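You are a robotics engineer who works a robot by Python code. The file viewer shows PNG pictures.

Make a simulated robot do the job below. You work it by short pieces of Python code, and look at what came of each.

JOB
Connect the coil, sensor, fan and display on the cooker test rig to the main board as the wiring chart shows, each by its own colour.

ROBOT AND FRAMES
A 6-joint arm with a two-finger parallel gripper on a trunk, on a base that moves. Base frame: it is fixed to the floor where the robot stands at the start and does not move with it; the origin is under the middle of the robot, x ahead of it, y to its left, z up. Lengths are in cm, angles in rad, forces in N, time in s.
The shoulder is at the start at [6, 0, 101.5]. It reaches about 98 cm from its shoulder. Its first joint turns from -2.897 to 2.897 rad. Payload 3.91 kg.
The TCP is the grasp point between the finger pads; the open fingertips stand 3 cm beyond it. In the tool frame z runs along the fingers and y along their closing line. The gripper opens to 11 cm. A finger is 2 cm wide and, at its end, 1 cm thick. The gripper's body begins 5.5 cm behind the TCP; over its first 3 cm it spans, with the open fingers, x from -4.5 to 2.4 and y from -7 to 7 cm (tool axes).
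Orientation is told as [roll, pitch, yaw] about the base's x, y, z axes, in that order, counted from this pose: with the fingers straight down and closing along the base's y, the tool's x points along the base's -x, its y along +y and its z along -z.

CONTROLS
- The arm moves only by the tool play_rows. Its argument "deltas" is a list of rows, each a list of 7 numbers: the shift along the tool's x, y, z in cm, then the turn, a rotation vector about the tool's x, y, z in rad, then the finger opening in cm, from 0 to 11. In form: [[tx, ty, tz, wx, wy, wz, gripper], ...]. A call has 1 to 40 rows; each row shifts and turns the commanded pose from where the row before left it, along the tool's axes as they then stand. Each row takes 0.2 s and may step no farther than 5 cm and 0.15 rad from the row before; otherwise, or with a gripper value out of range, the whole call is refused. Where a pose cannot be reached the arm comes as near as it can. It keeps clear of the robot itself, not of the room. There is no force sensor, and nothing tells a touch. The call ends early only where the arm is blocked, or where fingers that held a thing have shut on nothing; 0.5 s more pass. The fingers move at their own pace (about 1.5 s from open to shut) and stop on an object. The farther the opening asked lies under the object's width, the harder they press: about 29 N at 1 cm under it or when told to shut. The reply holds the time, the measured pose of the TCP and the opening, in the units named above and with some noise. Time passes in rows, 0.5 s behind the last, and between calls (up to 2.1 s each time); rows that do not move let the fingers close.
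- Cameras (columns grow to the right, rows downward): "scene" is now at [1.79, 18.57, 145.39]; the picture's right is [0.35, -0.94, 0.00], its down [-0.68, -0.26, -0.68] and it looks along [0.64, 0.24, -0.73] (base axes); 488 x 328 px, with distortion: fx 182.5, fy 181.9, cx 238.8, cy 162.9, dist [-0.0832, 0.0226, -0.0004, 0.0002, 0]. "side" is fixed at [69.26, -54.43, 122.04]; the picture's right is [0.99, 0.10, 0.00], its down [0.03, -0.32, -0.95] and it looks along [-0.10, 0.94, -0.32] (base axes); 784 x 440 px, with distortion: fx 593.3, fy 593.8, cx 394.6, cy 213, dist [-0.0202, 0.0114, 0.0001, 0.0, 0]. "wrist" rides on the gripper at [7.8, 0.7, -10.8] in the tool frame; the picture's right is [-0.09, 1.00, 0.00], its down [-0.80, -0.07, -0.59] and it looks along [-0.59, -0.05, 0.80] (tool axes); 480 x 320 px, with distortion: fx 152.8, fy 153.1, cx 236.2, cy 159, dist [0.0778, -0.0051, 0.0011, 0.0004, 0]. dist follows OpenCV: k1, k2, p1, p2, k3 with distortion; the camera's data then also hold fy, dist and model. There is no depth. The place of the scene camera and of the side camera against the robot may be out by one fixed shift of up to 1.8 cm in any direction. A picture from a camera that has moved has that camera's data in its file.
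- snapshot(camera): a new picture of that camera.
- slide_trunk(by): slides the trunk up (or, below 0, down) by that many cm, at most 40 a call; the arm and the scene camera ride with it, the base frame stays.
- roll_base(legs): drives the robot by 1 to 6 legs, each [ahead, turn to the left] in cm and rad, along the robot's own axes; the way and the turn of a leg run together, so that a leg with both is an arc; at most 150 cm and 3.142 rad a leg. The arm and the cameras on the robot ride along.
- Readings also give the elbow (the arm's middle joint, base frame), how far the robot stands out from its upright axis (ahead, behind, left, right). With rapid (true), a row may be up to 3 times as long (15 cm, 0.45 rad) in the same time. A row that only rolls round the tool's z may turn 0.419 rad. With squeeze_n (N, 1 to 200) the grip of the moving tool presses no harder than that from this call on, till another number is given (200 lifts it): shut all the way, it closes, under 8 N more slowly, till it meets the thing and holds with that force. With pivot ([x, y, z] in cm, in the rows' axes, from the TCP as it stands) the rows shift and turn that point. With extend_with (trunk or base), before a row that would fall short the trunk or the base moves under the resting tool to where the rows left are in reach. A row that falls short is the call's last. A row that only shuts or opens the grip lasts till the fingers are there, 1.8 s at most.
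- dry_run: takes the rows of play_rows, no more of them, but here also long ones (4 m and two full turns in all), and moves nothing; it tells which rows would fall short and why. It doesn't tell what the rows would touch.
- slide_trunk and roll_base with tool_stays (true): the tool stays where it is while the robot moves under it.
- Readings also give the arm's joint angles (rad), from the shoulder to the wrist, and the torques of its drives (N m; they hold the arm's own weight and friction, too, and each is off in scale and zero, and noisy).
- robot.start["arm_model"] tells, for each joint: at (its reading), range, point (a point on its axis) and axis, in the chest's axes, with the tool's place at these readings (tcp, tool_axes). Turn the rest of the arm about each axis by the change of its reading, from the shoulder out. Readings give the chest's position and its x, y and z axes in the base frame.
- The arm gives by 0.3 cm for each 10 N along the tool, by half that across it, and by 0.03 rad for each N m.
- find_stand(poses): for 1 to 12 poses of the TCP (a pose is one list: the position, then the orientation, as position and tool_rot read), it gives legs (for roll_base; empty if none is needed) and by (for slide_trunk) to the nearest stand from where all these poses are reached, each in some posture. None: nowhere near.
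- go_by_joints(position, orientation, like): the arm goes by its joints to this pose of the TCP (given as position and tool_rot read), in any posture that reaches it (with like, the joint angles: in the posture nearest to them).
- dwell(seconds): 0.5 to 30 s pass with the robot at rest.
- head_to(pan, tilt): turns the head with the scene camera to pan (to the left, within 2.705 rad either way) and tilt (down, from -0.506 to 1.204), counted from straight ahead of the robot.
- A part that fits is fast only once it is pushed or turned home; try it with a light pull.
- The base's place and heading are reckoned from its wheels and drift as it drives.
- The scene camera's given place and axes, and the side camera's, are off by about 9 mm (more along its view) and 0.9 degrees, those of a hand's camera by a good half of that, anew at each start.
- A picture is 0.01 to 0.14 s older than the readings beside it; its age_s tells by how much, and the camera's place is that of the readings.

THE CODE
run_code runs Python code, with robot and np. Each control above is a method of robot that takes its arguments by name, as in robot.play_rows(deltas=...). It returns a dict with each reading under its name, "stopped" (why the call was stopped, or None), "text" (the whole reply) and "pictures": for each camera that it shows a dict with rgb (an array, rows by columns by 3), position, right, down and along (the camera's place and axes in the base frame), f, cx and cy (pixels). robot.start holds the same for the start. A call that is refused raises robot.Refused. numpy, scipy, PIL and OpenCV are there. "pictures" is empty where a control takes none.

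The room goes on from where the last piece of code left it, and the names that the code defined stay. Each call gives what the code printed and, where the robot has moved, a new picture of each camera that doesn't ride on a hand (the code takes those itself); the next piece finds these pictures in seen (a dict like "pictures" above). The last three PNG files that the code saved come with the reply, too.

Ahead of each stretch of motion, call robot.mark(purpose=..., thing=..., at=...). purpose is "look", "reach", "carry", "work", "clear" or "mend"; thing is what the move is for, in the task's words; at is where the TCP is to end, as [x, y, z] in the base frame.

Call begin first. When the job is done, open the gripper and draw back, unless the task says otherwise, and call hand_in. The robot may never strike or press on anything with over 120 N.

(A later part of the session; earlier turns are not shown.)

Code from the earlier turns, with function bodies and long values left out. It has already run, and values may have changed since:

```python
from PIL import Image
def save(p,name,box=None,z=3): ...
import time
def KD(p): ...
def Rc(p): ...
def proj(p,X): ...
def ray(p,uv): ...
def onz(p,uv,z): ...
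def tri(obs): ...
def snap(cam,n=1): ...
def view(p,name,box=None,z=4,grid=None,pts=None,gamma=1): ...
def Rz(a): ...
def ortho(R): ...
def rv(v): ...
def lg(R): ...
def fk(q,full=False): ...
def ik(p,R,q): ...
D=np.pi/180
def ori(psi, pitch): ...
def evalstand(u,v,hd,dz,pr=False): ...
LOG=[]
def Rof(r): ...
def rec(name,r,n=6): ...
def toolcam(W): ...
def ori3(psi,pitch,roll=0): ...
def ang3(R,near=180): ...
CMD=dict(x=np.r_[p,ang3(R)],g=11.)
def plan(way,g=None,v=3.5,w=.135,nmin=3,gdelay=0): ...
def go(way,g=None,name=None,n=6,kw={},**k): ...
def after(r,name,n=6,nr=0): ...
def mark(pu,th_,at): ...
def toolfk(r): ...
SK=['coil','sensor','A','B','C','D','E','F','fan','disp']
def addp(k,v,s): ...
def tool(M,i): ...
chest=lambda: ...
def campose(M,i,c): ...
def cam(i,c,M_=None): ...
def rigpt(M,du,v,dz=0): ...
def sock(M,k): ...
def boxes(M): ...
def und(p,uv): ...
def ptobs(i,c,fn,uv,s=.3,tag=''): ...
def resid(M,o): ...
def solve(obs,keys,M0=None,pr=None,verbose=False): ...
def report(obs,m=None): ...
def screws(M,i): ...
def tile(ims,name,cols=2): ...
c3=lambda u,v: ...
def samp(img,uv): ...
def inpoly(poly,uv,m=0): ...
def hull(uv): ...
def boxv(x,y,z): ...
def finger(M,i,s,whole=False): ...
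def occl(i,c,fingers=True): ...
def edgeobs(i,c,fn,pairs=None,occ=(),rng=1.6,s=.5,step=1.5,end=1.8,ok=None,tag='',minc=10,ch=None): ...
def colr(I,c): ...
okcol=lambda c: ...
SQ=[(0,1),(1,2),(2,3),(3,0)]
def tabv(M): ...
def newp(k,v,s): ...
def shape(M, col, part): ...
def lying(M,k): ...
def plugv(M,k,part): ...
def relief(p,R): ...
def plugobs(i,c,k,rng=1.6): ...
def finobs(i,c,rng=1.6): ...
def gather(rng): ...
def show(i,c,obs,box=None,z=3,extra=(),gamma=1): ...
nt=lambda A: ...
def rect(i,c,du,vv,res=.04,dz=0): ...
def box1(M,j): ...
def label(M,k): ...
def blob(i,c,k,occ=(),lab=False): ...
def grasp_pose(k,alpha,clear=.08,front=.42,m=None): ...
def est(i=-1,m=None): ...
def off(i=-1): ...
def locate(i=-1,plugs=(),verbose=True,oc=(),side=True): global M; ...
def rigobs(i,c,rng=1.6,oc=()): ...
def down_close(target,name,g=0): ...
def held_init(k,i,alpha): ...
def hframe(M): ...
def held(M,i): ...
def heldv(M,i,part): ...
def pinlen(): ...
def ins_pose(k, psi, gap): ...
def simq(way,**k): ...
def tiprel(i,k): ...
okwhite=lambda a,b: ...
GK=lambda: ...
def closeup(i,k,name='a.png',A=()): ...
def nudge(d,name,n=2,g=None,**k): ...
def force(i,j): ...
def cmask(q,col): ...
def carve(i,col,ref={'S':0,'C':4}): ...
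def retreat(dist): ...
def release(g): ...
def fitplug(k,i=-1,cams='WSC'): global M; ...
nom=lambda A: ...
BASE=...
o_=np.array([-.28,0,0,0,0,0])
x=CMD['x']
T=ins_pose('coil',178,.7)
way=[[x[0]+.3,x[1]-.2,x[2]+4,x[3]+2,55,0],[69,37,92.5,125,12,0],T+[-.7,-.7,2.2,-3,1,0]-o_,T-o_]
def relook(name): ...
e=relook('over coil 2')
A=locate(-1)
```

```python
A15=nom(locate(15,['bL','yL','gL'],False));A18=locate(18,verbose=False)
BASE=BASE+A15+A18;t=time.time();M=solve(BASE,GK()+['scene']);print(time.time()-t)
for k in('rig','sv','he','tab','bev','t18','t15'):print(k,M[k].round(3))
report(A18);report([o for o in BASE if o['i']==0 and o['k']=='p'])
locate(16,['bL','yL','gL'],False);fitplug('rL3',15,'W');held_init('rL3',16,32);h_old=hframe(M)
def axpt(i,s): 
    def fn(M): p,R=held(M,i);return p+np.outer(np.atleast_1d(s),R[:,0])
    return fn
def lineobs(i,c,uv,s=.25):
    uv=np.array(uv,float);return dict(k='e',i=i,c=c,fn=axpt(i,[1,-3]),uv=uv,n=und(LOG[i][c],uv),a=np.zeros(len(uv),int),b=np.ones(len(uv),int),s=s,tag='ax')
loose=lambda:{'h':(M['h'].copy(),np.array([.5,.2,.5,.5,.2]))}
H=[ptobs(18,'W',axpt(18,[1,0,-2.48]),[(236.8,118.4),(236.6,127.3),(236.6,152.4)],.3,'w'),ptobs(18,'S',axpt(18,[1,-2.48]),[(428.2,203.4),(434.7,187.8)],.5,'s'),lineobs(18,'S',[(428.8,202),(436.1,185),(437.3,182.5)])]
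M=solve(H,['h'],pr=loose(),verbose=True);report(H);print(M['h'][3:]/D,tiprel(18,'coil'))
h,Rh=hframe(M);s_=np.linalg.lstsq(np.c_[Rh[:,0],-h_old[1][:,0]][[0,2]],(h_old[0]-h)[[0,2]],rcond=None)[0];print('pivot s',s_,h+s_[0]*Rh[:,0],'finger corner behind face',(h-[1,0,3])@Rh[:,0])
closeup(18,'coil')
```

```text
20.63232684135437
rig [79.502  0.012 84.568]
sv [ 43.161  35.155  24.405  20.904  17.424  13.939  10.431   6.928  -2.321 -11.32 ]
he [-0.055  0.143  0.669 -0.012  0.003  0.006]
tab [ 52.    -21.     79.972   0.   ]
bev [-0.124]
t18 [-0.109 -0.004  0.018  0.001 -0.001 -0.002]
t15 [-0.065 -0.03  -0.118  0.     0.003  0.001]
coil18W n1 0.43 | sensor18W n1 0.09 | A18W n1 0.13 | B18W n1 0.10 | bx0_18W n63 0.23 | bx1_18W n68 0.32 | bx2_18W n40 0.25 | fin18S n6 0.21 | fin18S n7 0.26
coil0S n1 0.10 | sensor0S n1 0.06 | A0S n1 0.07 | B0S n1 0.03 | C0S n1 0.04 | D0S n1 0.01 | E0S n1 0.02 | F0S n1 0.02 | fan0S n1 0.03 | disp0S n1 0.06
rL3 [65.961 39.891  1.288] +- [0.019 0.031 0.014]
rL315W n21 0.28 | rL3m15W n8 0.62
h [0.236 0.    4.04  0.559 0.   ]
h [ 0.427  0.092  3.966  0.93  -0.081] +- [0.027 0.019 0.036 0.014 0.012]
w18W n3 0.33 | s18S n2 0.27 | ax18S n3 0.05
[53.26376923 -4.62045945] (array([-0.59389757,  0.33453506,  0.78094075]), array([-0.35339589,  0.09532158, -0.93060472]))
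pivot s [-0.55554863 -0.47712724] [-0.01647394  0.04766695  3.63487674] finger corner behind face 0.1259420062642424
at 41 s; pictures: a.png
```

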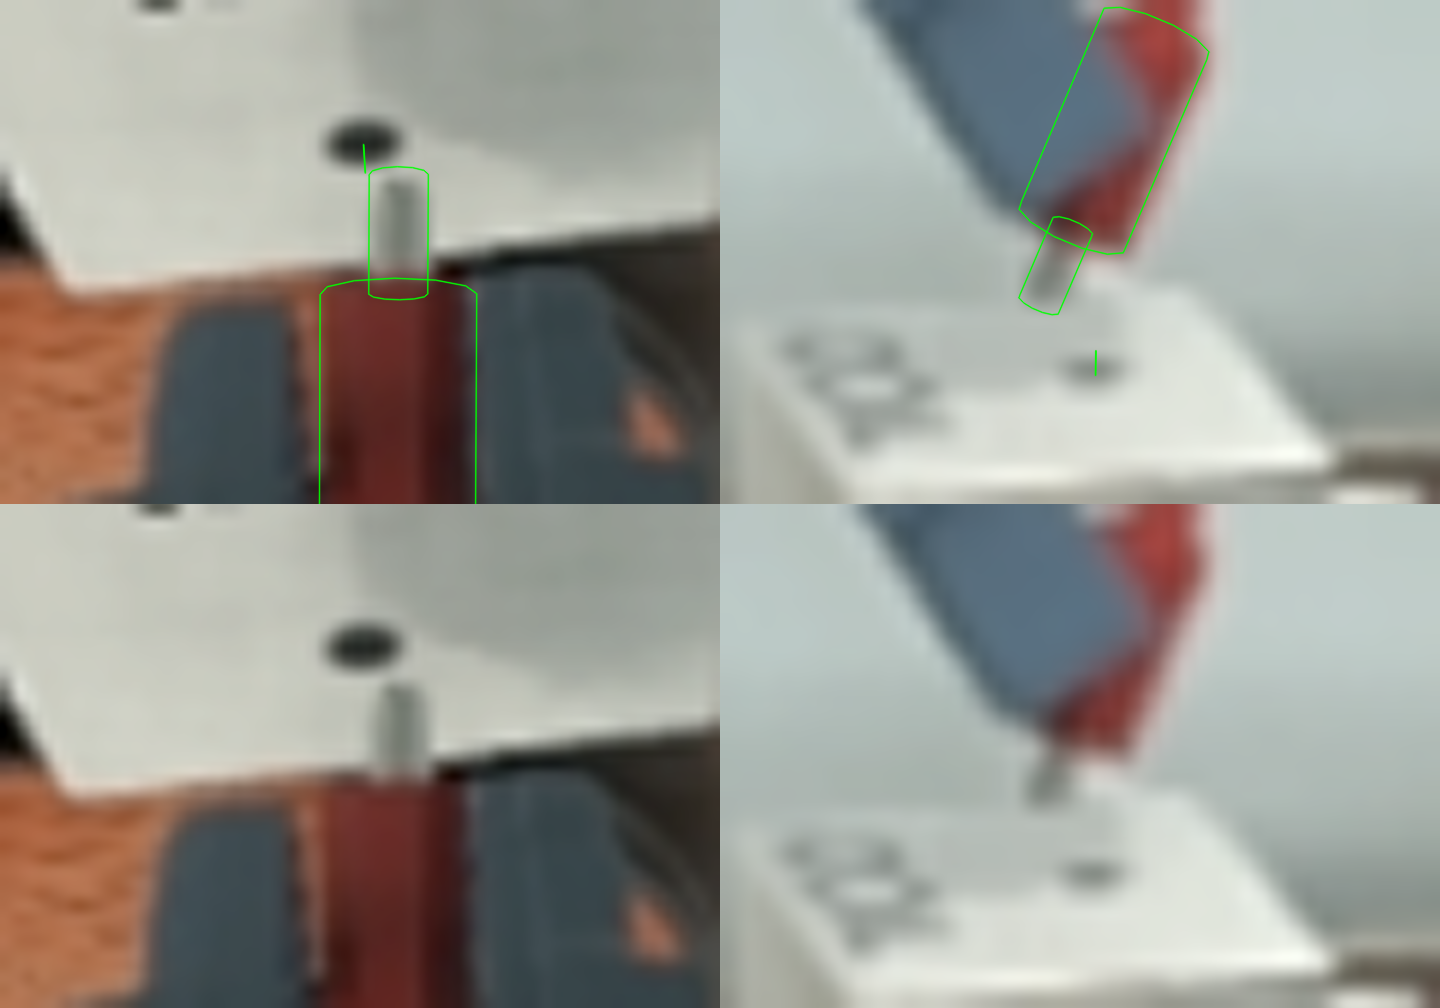

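```python
def tipway(ang,tip,n=4):
    # waypoints that turn the hand by ang (psi,pitch,roll) about the plug's tip and shift the tip by tip
    h,Rh=hframe(M);t=h+Rh[:,0]*pinlen();x=CMD['x'];p0=x[:3]+ori3(*x[3:])@t;w=[]
    for s in np.linspace(0,1,n+1)[1:]:
        a=x[3:]+s*np.array(ang);w.append(np.r_[p0+s*np.array(tip)-ori3(*a)@t,a])
    return w
full=ins_pose('coil',178,.3)[3:]-est()[3:];print(full)
d,ax=tiprel(18,'coil');way=tipway(full*.75,[0,0,.35]-d);P=simq(way,w=.04)
e=go(way,name='mouth coil',w=.04);A=locate(-1);print(tiprel(-1,'coil'));closeup(-1,'coil');view(e['S'],'b.png',(405,165,465,215),20,5);view(e['W'],'c.png',(200,100,280,190),12,5,gamma=.6)
```

```text
[  0.02895027 -20.95972663   4.75559864]
rows 9 margin 0.97 min|q6| 0.91 max dq 0.06 max v 50.1 max u 79.9 min z 85.93 min z over rig 85.93 end q [-0.88  0.58  0.    1.34 -0.9   0.91  1.37]
19 mouth coil rows 9 t 43.5 cmd [ 76.86  43.19  88.83 178.02 -47.72   3.57] | cam-cmd [-0.05 -0.03  0.01] [ 0.06 -0.13 -0.1 ] | read-cmd [-0.14  0.03  0.01] open 1.28
   q [-0.881, 0.578, 0.0, 1.347, -0.906, 0.908, 1.379] tau [-0.23, -22.28, 0.05, -9.2, -0.62, -0.2, -0.01] trunk [-23.0, 38.0]
t19 [-0.024 -0.024 -0.063 -0.     0.002 -0.001] +- [0.034 0.016 0.018 0.001 0.002 0.001]
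coil19W n1 0.34 | sensor19W n1 0.10 | A19W n1 0.11 | B19W n1 0.11 | bx0_19W n54 0.32 | bx1_19W n66 0.33 | bx2_19W n34 0.22 | fin19S n6 0.22 | fin19S n7 0.68
est [ 76.65  43.2   88.78 177.96 -47.74   3.43] off [-0.21  0.01 -0.05 -0.06 -0.02 -0.14]
(array([ 0.04219111, -0.11671256,  0.23164285]), array([-0.09512773,  0.02449495, -0.99516366]))
at 44 s; pictures: scene, side, a.png, b.png, c.png
```

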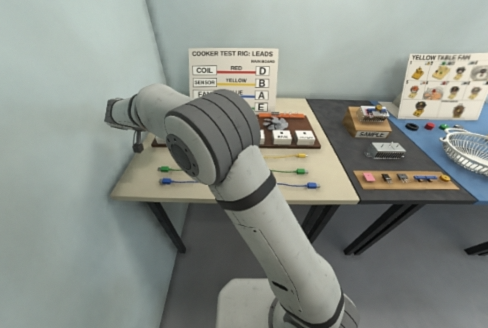

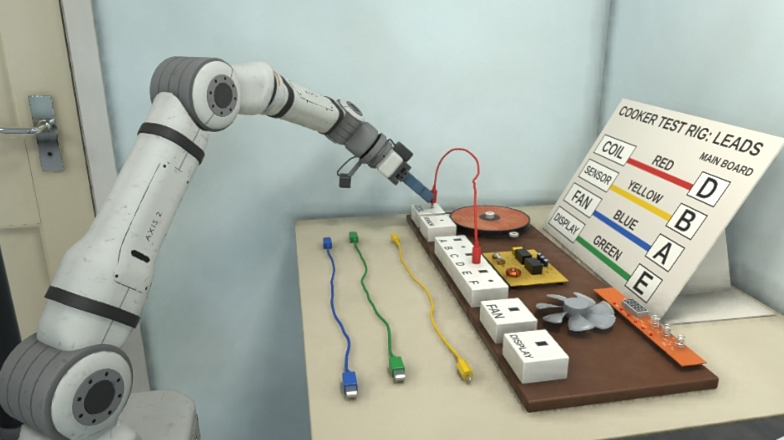

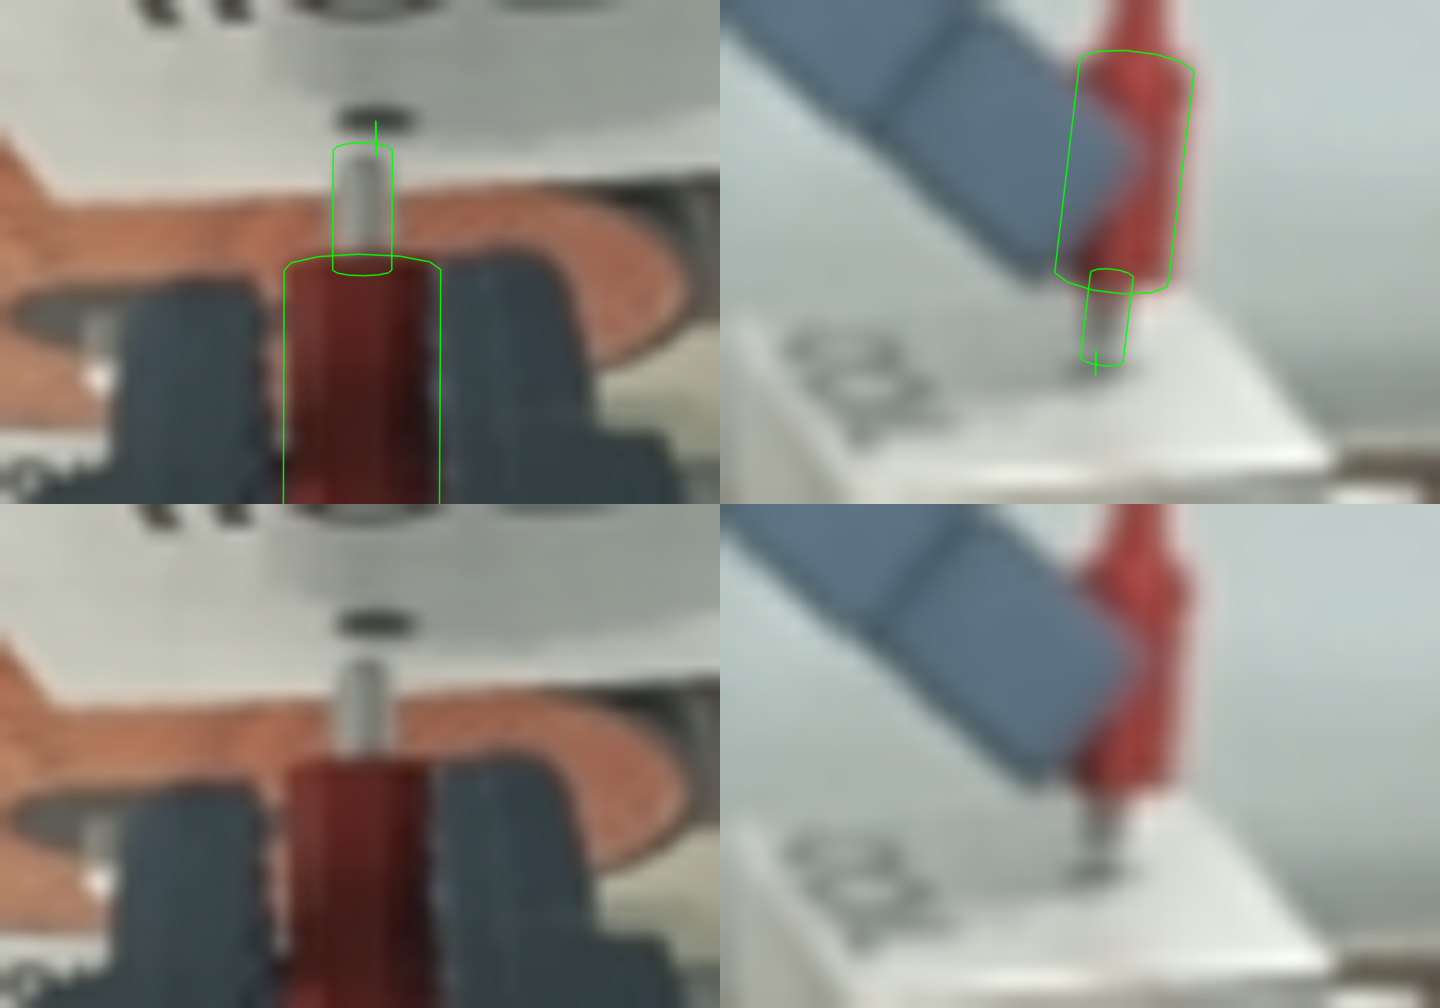

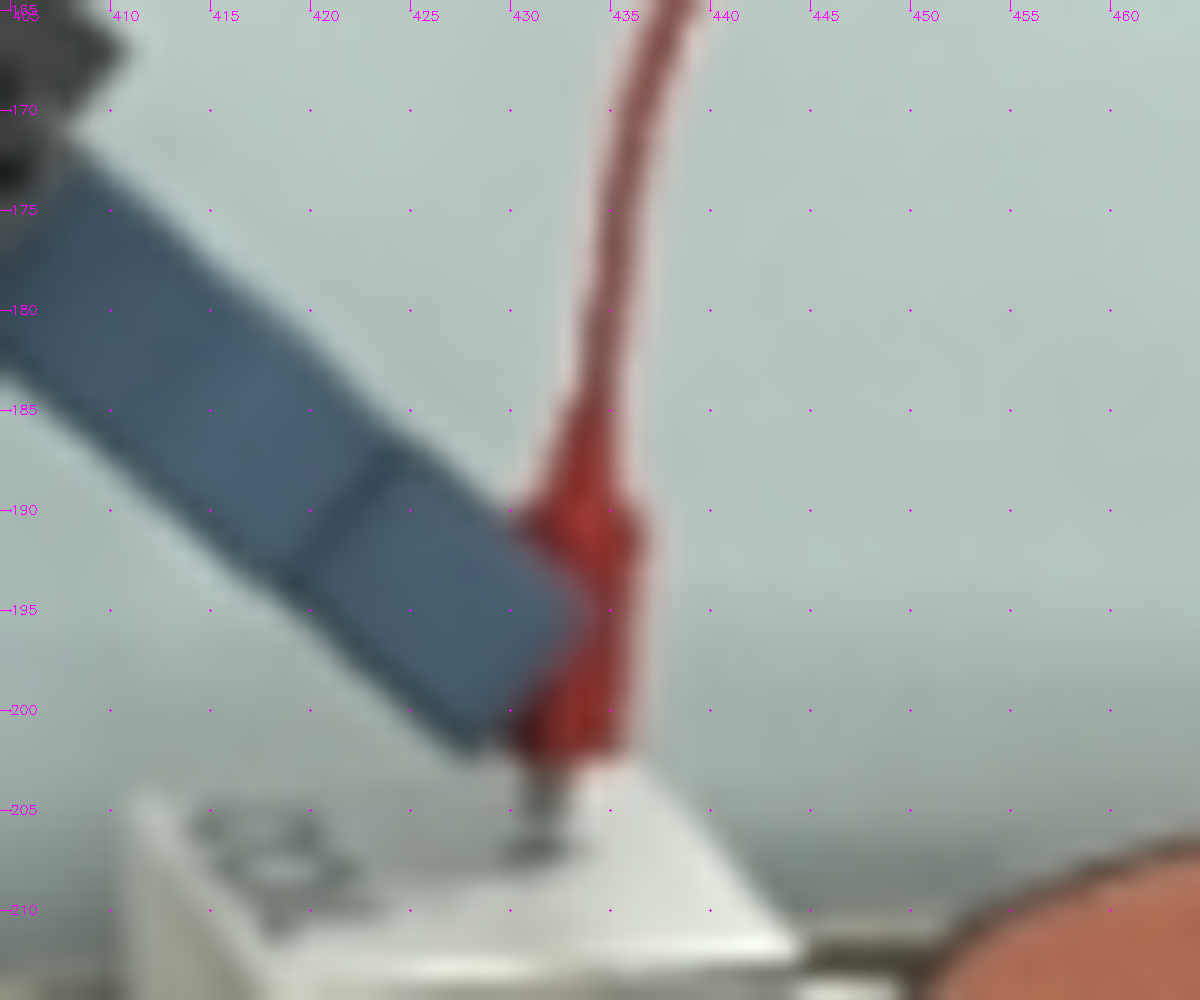

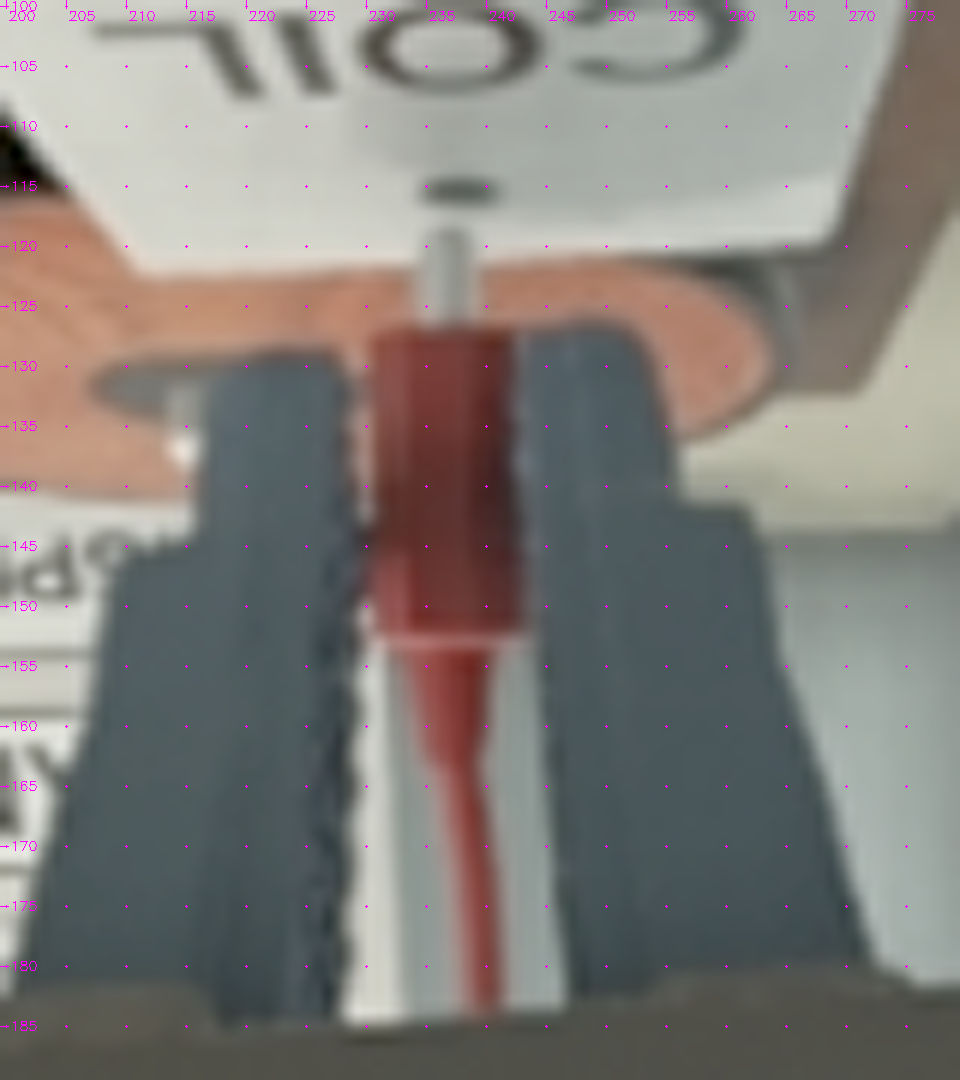

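```python
d,ax=tiprel(-1,'coil')
w1=tipway([0,-3,.7],[-d[0]+.0,-d[1],-.1],1)[0]
mark('work','press red plug home in coil socket',ins_pose('coil',178,-1))
e=go([w1,w1+[-.02,0,-.6,0,0,0]],name='start coil',w=.04,v=.4);A=locate(-1);print(tiprel(-1,'coil'),force(-1,-2));closeup(-1,'coil')
```

```text
20 start coil rows 5 t 44.9 cmd [ 76.59  43.35  87.99 178.02 -50.72   4.27] | cam-cmd [-0.31  0.04  0.16] [-0.2  -0.39  0.13] | read-cmd [-0.19  0.22  0.28] open 1.22
   q [-0.901, 0.583, 0.0, 1.382, -1.005, 0.904, 1.468] tau [-0.47, -19.47, 0.32, -8.18, -0.39, 0.0, 0.02] trunk [-23.0, 38.0]
t20 [-0.001 -0.093  0.014 -0.     0.004 -0.   ] +- [0.039 0.019 0.017 0.001 0.002 0.002]
coil20W n1 0.70 | sensor20W n1 0.19 | A20W n1 0.22 | bx0_20W n42 0.36 | bx1_20W n64 0.35 | bx2_20W n36 0.20 | fin20S n6 0.28 | fin20S n7 0.61
est [ 76.3   43.47  88.18 177.88 -50.84   4.36] off [-0.3   0.11  0.19 -0.14 -0.12  0.1 ]
(array([-0.10341493,  0.0877093 , -0.22238161]), array([-0.04198303,  0.00610244, -0.99909969])) [-0.4  0.2  3.1]
at 45 s; pictures: scene, side, a.png
```

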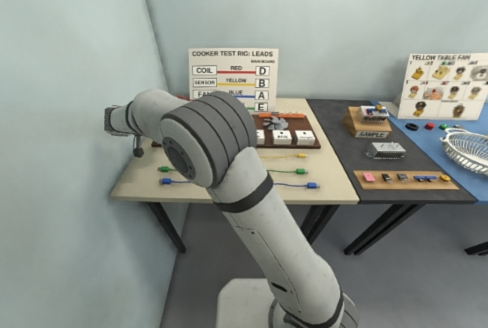

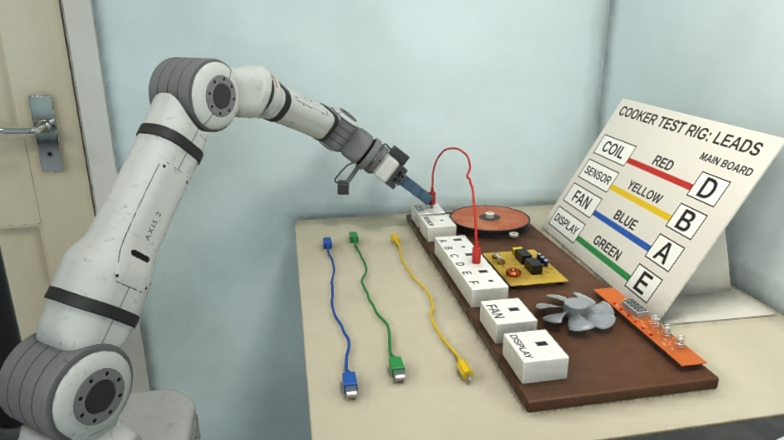

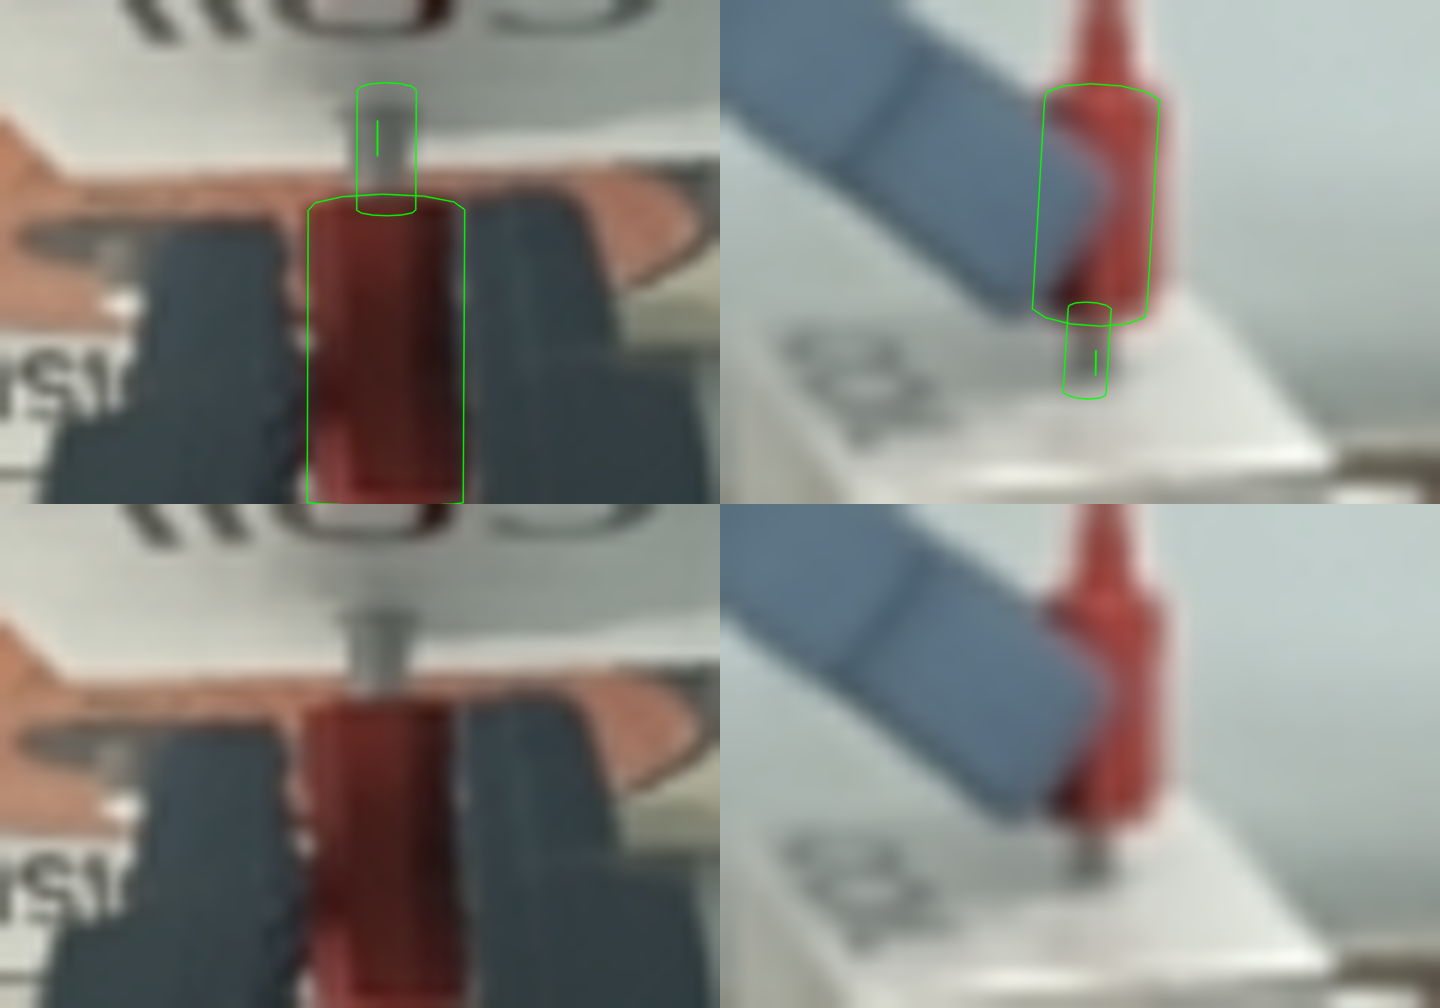

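```python
x=CMD['x']
e=go([x+[.15,-.08,-.15,0,0,0],x+[.16,-.08,-.6,0,0,0]],name='in coil',v=.5);A=locate(-1);print(tiprel(-1,'coil'),force(-1,19));closeup(-1,'coil')
```

```text
21 in coil rows 3 t 45.7 cmd [ 76.75  43.27  87.39 178.02 -50.72   4.27] | cam-cmd [-0.2   0.08  0.43] [ 0.02 -0.91 -0.36] | read-cmd [-0.2   0.24  0.45] open 1.22
   q [-0.899, 0.583, 0.0, 1.395, -1.025, 0.888, 1.492] tau [0.86, -15.98, 0.06, -4.52, 0.63, 0.5, 0.05] trunk [-23.0, 38.0]
t21 [-0.044 -0.087  0.02  -0.     0.005 -0.001] +- [0.04  0.024 0.018 0.001 0.002 0.003]
coil21W n1 0.76 | sensor21W n1 0.22 | A21W n1 5.50 | bx0_21W n33 0.40 | bx1_21W n64 0.34 | bx2_21W n38 0.17 | fin21S n6 0.34 | fin21S n8 0.72
est [ 76.39  43.43  87.86 178.02 -51.33   3.94] off [-0.37  0.16  0.47  0.   -0.61 -0.33]
(array([ 0.02344511,  0.08685964, -0.51518752]), array([-0.03317427,  0.01306233, -0.99936422])) [0.5 2.7 8.8]
at 46 s; pictures: scene, side, a.png
```

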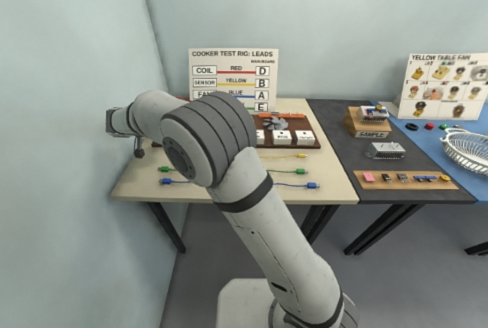

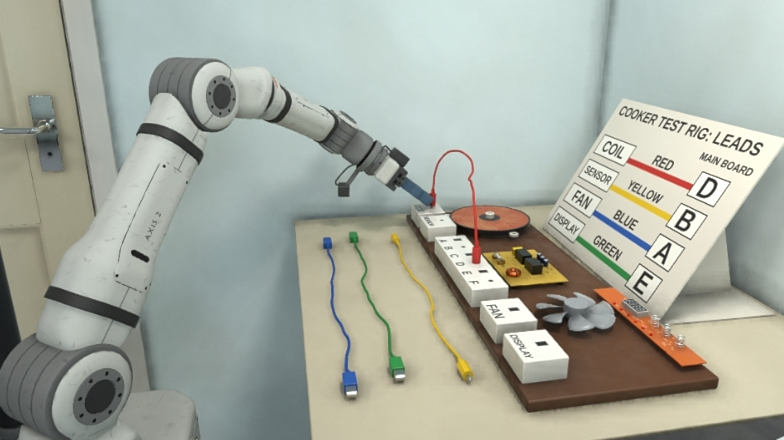

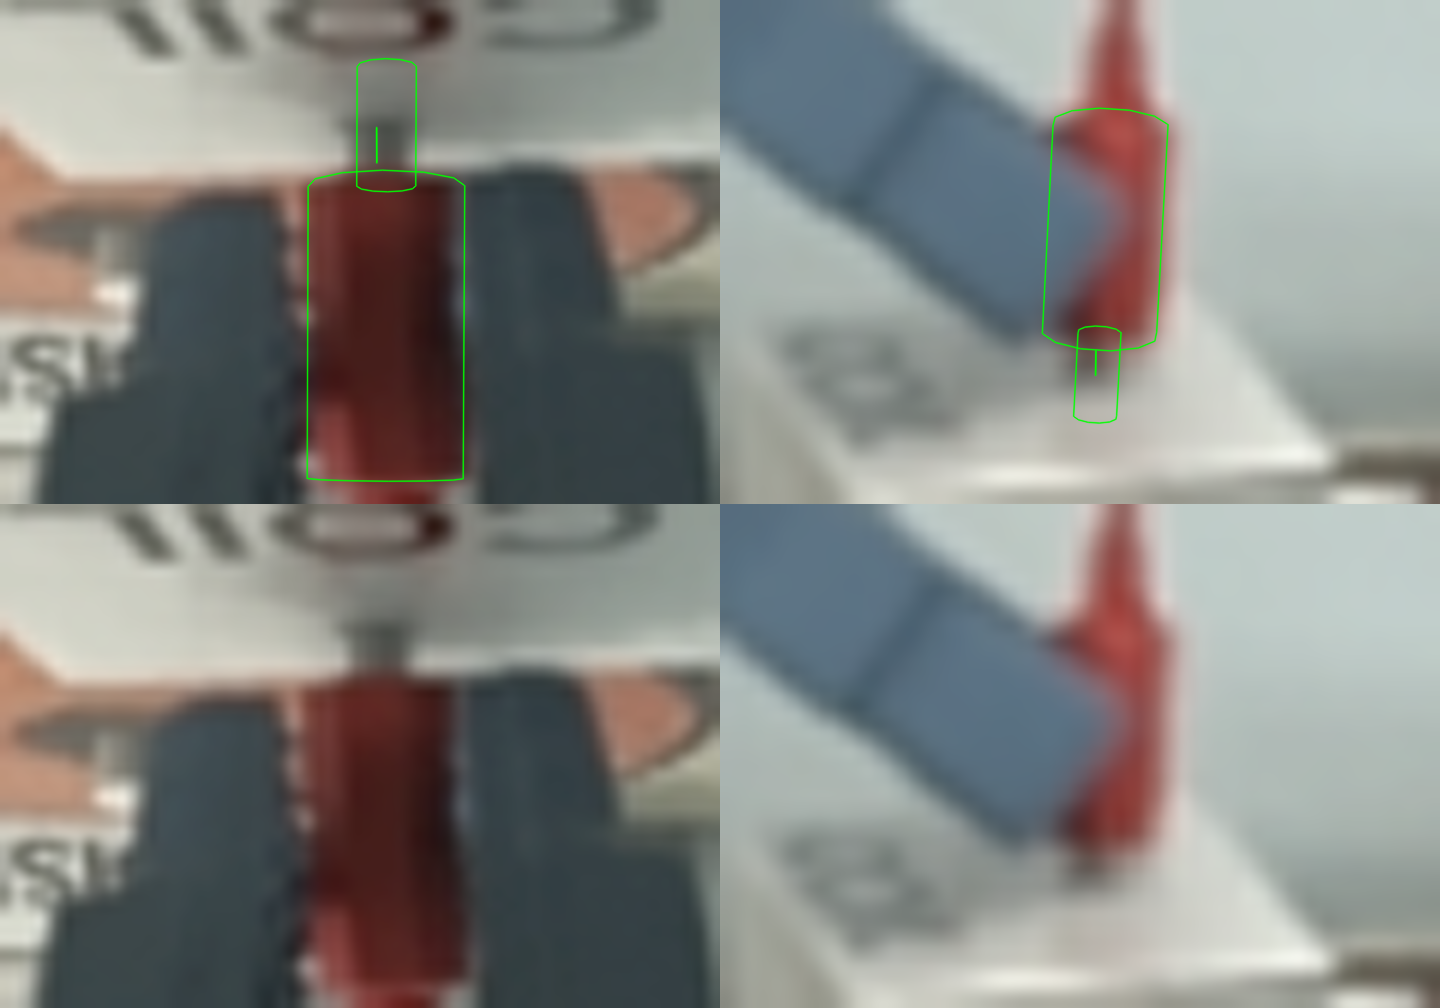

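```python
e=nudge([-.06,-.1,-.85],'press coil',n=4);A=locate(-1);print(tiprel(-1,'coil'),force(-1,19));closeup(-1,'coil')
```

```text
22 press coil rows 4 t 46.8 cmd [ 76.69  43.17  86.54 178.02 -50.72   4.27] | cam-cmd [-0.21  0.14  0.83] [ 0.18 -1.4  -0.45] | read-cmd [-0.3   0.17  0.88] open 1.23
   q [-0.899, 0.585, 0.0, 1.412, -1.045, 0.874, 1.52] tau [1.77, -11.09, 0.01, -1.18, 1.42, 0.58, -0.05] trunk [-23.0, 38.0]
t22 [-0.067 -0.091  0.121  0.     0.003  0.   ] +- [0.048 0.028 0.019 0.001 0.002 0.003]
A22W n1 14.11 | bx0_22W n19 0.27 | bx1_22W n61 0.27 | bx2_22W n38 0.22 | fin22S n5 0.50 | fin22S n6 0.83
est [ 76.34  43.39  87.32 178.15 -51.7    3.64] off [-0.35  0.21  0.78  0.13 -0.98 -0.63]
(array([ 0.00123737,  0.07007681, -1.03941004]), array([-0.02666077,  0.01799816, -0.9994825 ])) [-0.7  3.4 15.8]
at 47 s; pictures: scene, side, a.png
```

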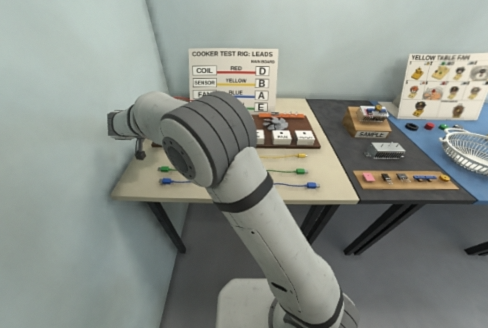

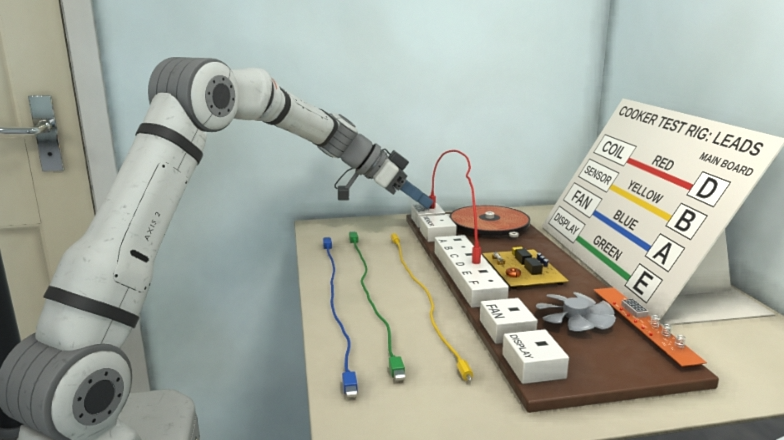

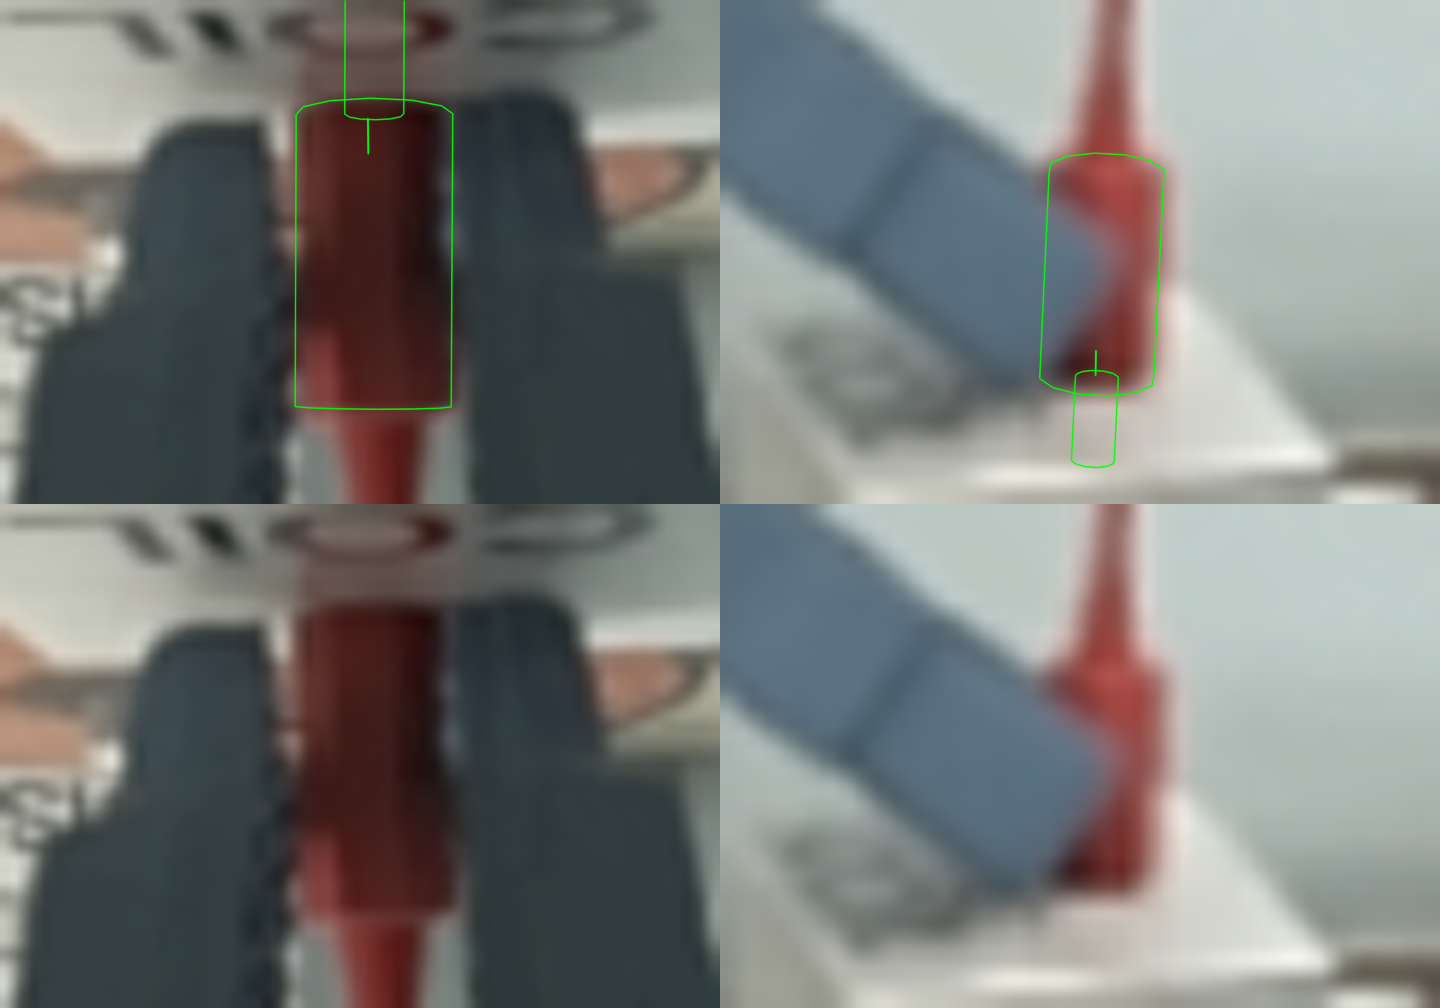

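```python
mark('work','light pull on red plug in coil socket',est())
x=CMD['x'];e=go([x+[0,0,-.15,0,0,0],x+[.02,.13,1.05,0,0,0]],name='pull coil',v=.6);A=locate(-1);print(tiprel(-1,'coil'),force(-1,19));closeup(-1,'coil')
Image.fromarray(show(len(LOG)-1,'W',A,(0,0,480,260),3)).save('b.png')
```

```text
23 pull coil rows 4 t 48.0 cmd [ 76.71  43.3   87.59 178.02 -50.72   4.27] | cam-cmd [-0.2   0.02 -0.16] [-0.05 -0.05 -0.  ] | read-cmd [-0.34  0.15 -0.12] open 1.23
   q [-0.897, 0.586, 0.0, 1.391, -1.004, 0.894, 1.475] tau [1.37, -23.23, -0.19, -11.77, -1.35, -0.1, 0.0] trunk [-23.0, 38.0]
t23 [-0.054 -0.    -0.151  0.001  0.003  0.001] +- [0.042 0.024 0.018 0.001 0.002 0.003]
sensor23W n1 0.12 | A23W n1 10.18 | bx0_23W n24 0.26 | bx1_23W n62 0.33 | bx2_23W n37 0.19 | fin23S n4 0.29 | fin23S n7 0.75
est [ 76.32  43.4   87.4  177.92 -50.5    4.13] off [-0.39  0.1  -0.19 -0.1   0.22 -0.13]
(array([-0.09730568,  0.03839242, -1.01870671]), array([-0.04775736,  0.01033021, -0.99880555])) [-3.7  0.1 -2.2]
at 48 s; pictures: scene, side, a.png, b.png
```

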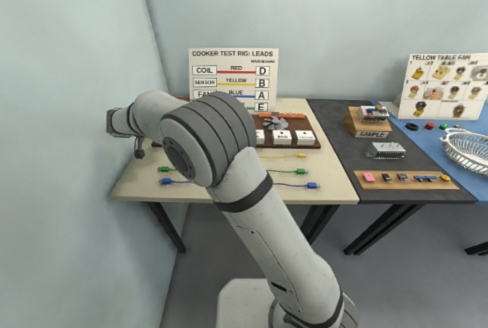

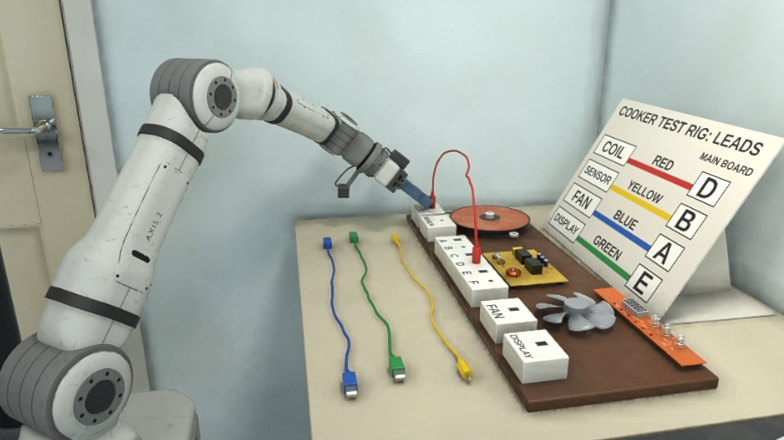

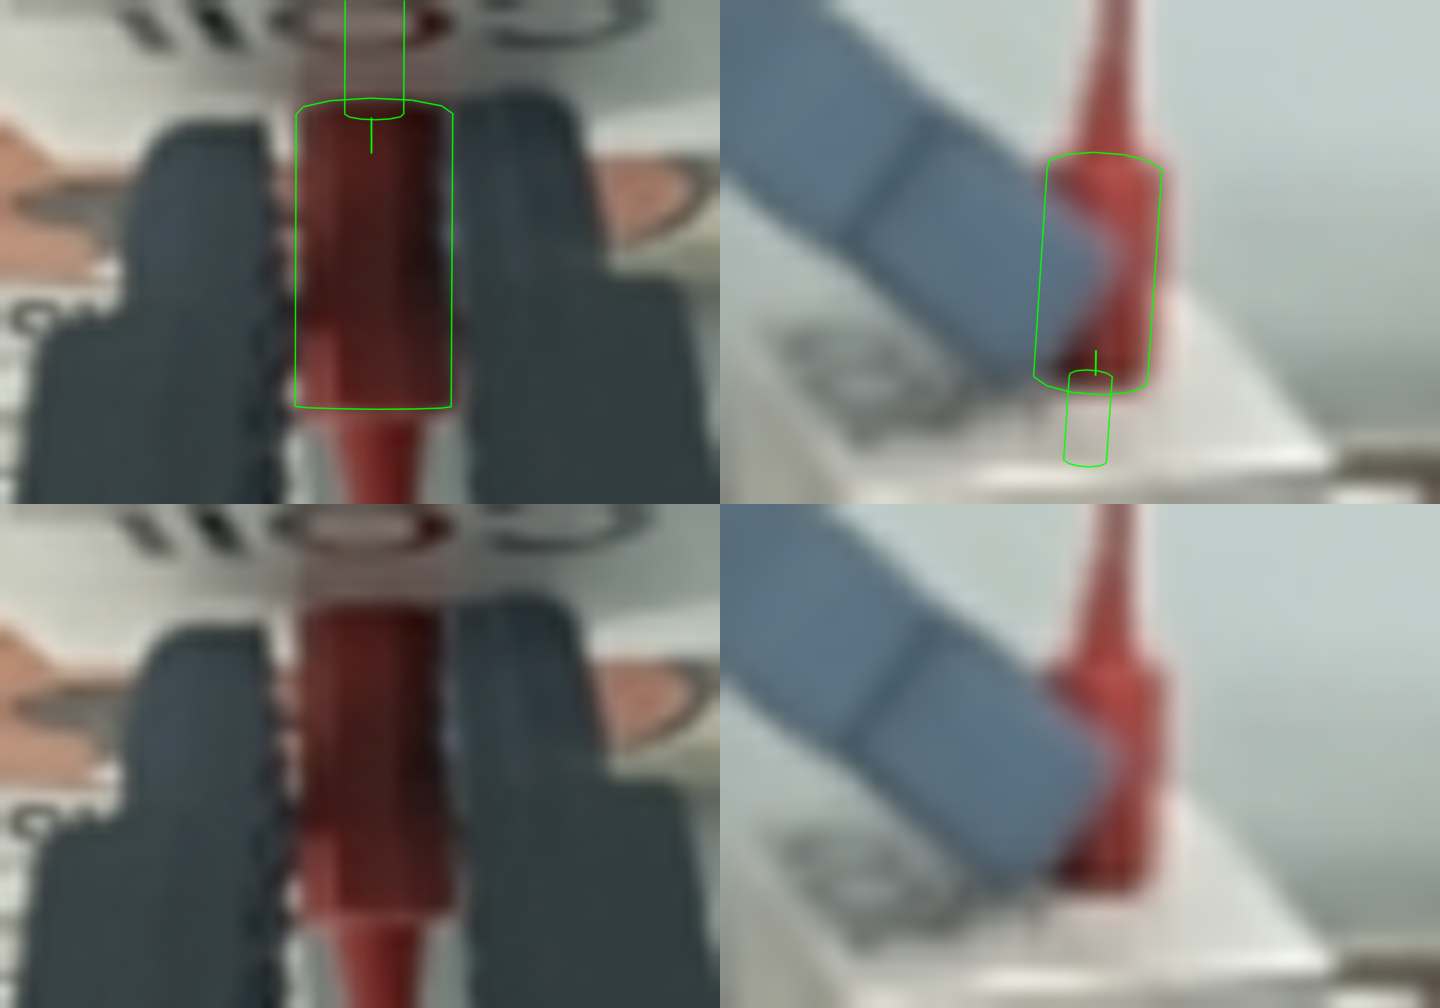

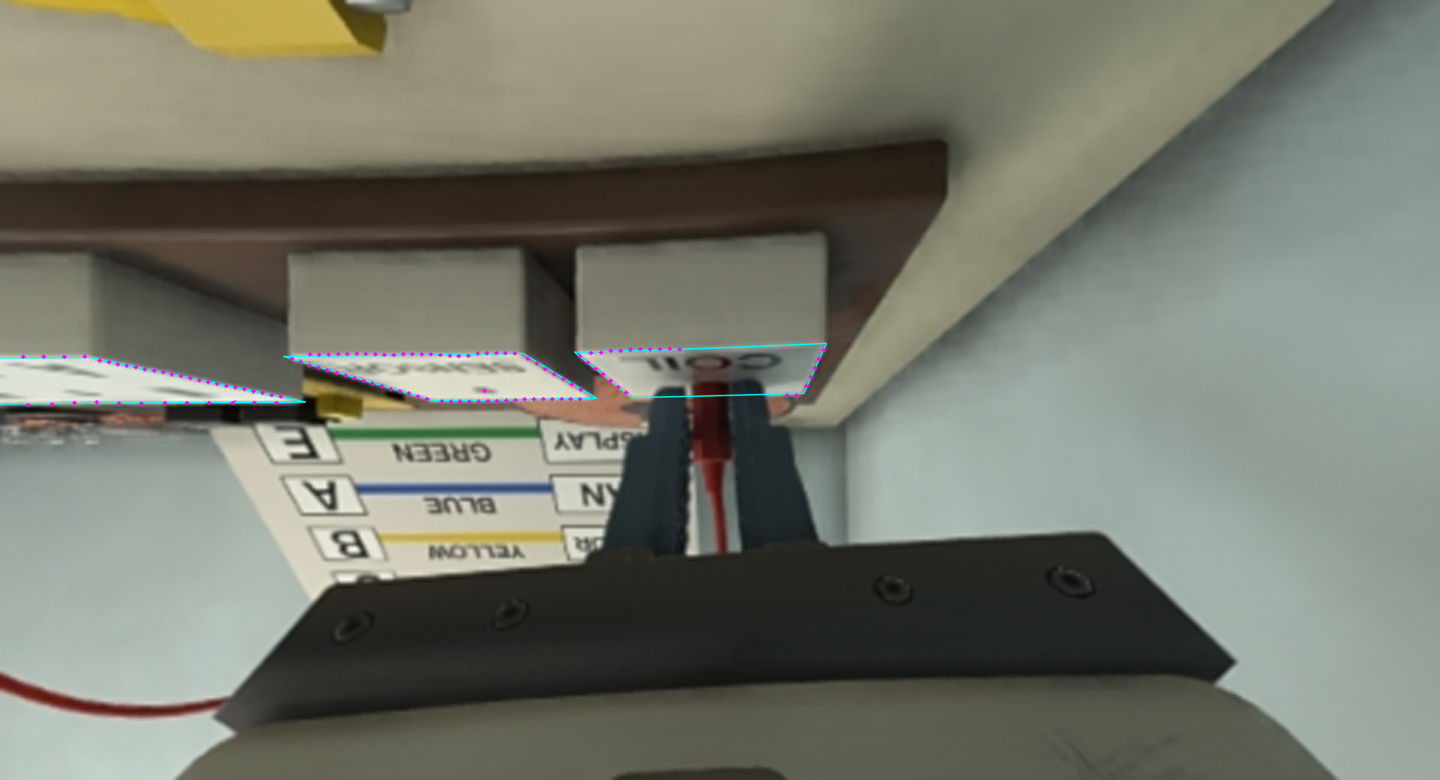

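```python
USED=['D','coil']
def rigobs(i,c,rng=1.6,oc=()):
    oc=occl(i,c)+list(oc);o=[];q=cam(i,c)
    for k in SK:
        d=q['position']-sock(M,k)
        if k not in USED and d[2]/np.linalg.norm(d)>.25: o+=blob(i,c,k,oc)
    for j in range(5): o+=edgeobs(i,c,lambda M,j=j:box1(M,j),SQ,oc,rng,ok=okwhite,tag=f'bx{j}_',step=3,end=2.5,s=.8)
    return o
def boxclear(x):
    # least distance of the hand's body from the socket boxes
    V=np.mgrid[-2.4:2.41:.4,-5.85:5.86:.39,-11:-5.4:.25].reshape(3,-1).T@ori3(*x[3:]).T+x[:3];m=99
    for j in range(5):
        b=box1(M,j);lo=np.r_[b.min(0)[:2]-.05,80];hi=np.r_[b.max(0)[:2]+.05,M['rig'][2]];m=min(m,np.linalg.norm(np.maximum(np.maximum(lo-V,V-hi),0),axis=1).min())
    return round(m,2)
print([(a,boxclear(grasp_pose('yR',a,.03,.3))) for a in(40,42,43,44,46)],[(a,boxclear(grasp_pose('yL',a,.03,.4))) for a in(32,34,36)])
G=grasp_pose('yR',44,.03,.3);print(G.round(2))
o_=np.array([-.12,.15,-.1,0,0,0])
way=[retreat(5),[67,30,94,205,-20,0],[69.5,2,91,258,34,0],G-o_+[0,.3,4.5,0,0,0],G-o_+[0,0,1.6,0,0,0]]
P=simq(way)
```

```text
[(40, np.float64(0.0)), (42, np.float64(0.08)), (43, np.float64(0.21)), (44, np.float64(0.33)), (46, np.float64(0.58))] [(32, np.float64(0.22)), (34, np.float64(0.59)), (36, np.float64(0.93))]
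[ 71.05  -7.35  82.8  270.72  46.     0.  ]
rows 23 margin 0.43 min|q6| 0.83 max dq 0.24 max v 50.6 max u 78.7 min z 81.7 min z over rig 85.61 end q [-0.2   0.32  0.    1.87 -0.82  1.28 -0.98]
at 48 s; pictures: none, as the robot has not moved
```

```python
mark('clear','red plug in coil socket',way[0]);release(2.4)
mark('reach','yellow lead, right plug',G)
e=go(way,name='pre yR');A=locate(-1,['bR','gR']);B=fitplug('yR',-1,'WS');i=len(LOG)-1
G=grasp_pose('yR',44,.03,.3);print('to go',(G-est()).round(2))
Image.fromarray(show(i,'W',A+B,(40,40,400,230),4)).save('a.png');view(e['S'],'b.png',(380,130,560,400),4)
```

```text
open 2.36 None
24 pre yR rows 23 t 53.7 cmd [ 71.17  -7.5   84.5  270.72  46.     0.  ] | cam-cmd [ 0.05 -0.09 -0.09] [ 0.07 -0.28 -0.3 ] | read-cmd [ 0.01  0.05 -0.  ] open 2.36
   q [-0.199, 0.323, 0.0, 1.869, -0.82, 1.283, -0.984] tau [0.33, -15.28, 0.2, -8.0, -0.64, 0.47, 0.07] trunk [-23.0, 38.0]
t24 [ 0.071  0.062  0.136 -0.001 -0.002  0.001] +- [0.01  0.007 0.01  0.002 0.001 0.001]
disp24W n1 0.02 | bx3_24W n26 0.16 | bx4_24W n87 0.16 | fin24S n8 0.15 | fin24S n6 0.16 | bR24W n51 0.15 | bRm24W n17 0.25 | gR24W n45 0.30 | gRm24W n14 0.22
est [ 71.16  -7.37  84.54 270.74  45.88  -0.13] off [-0.    0.13  0.03  0.02 -0.12 -0.13]
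yR [ 71.049 -10.489  -1.564] +- [0.017 0.022 0.013]
yR24W n34 0.17 | yR24S n15 0.26
to go [-0.14  0.04 -1.73 -0.36  0.12  0.13]
at 54 s; pictures: scene, side, a.png, b.png
```

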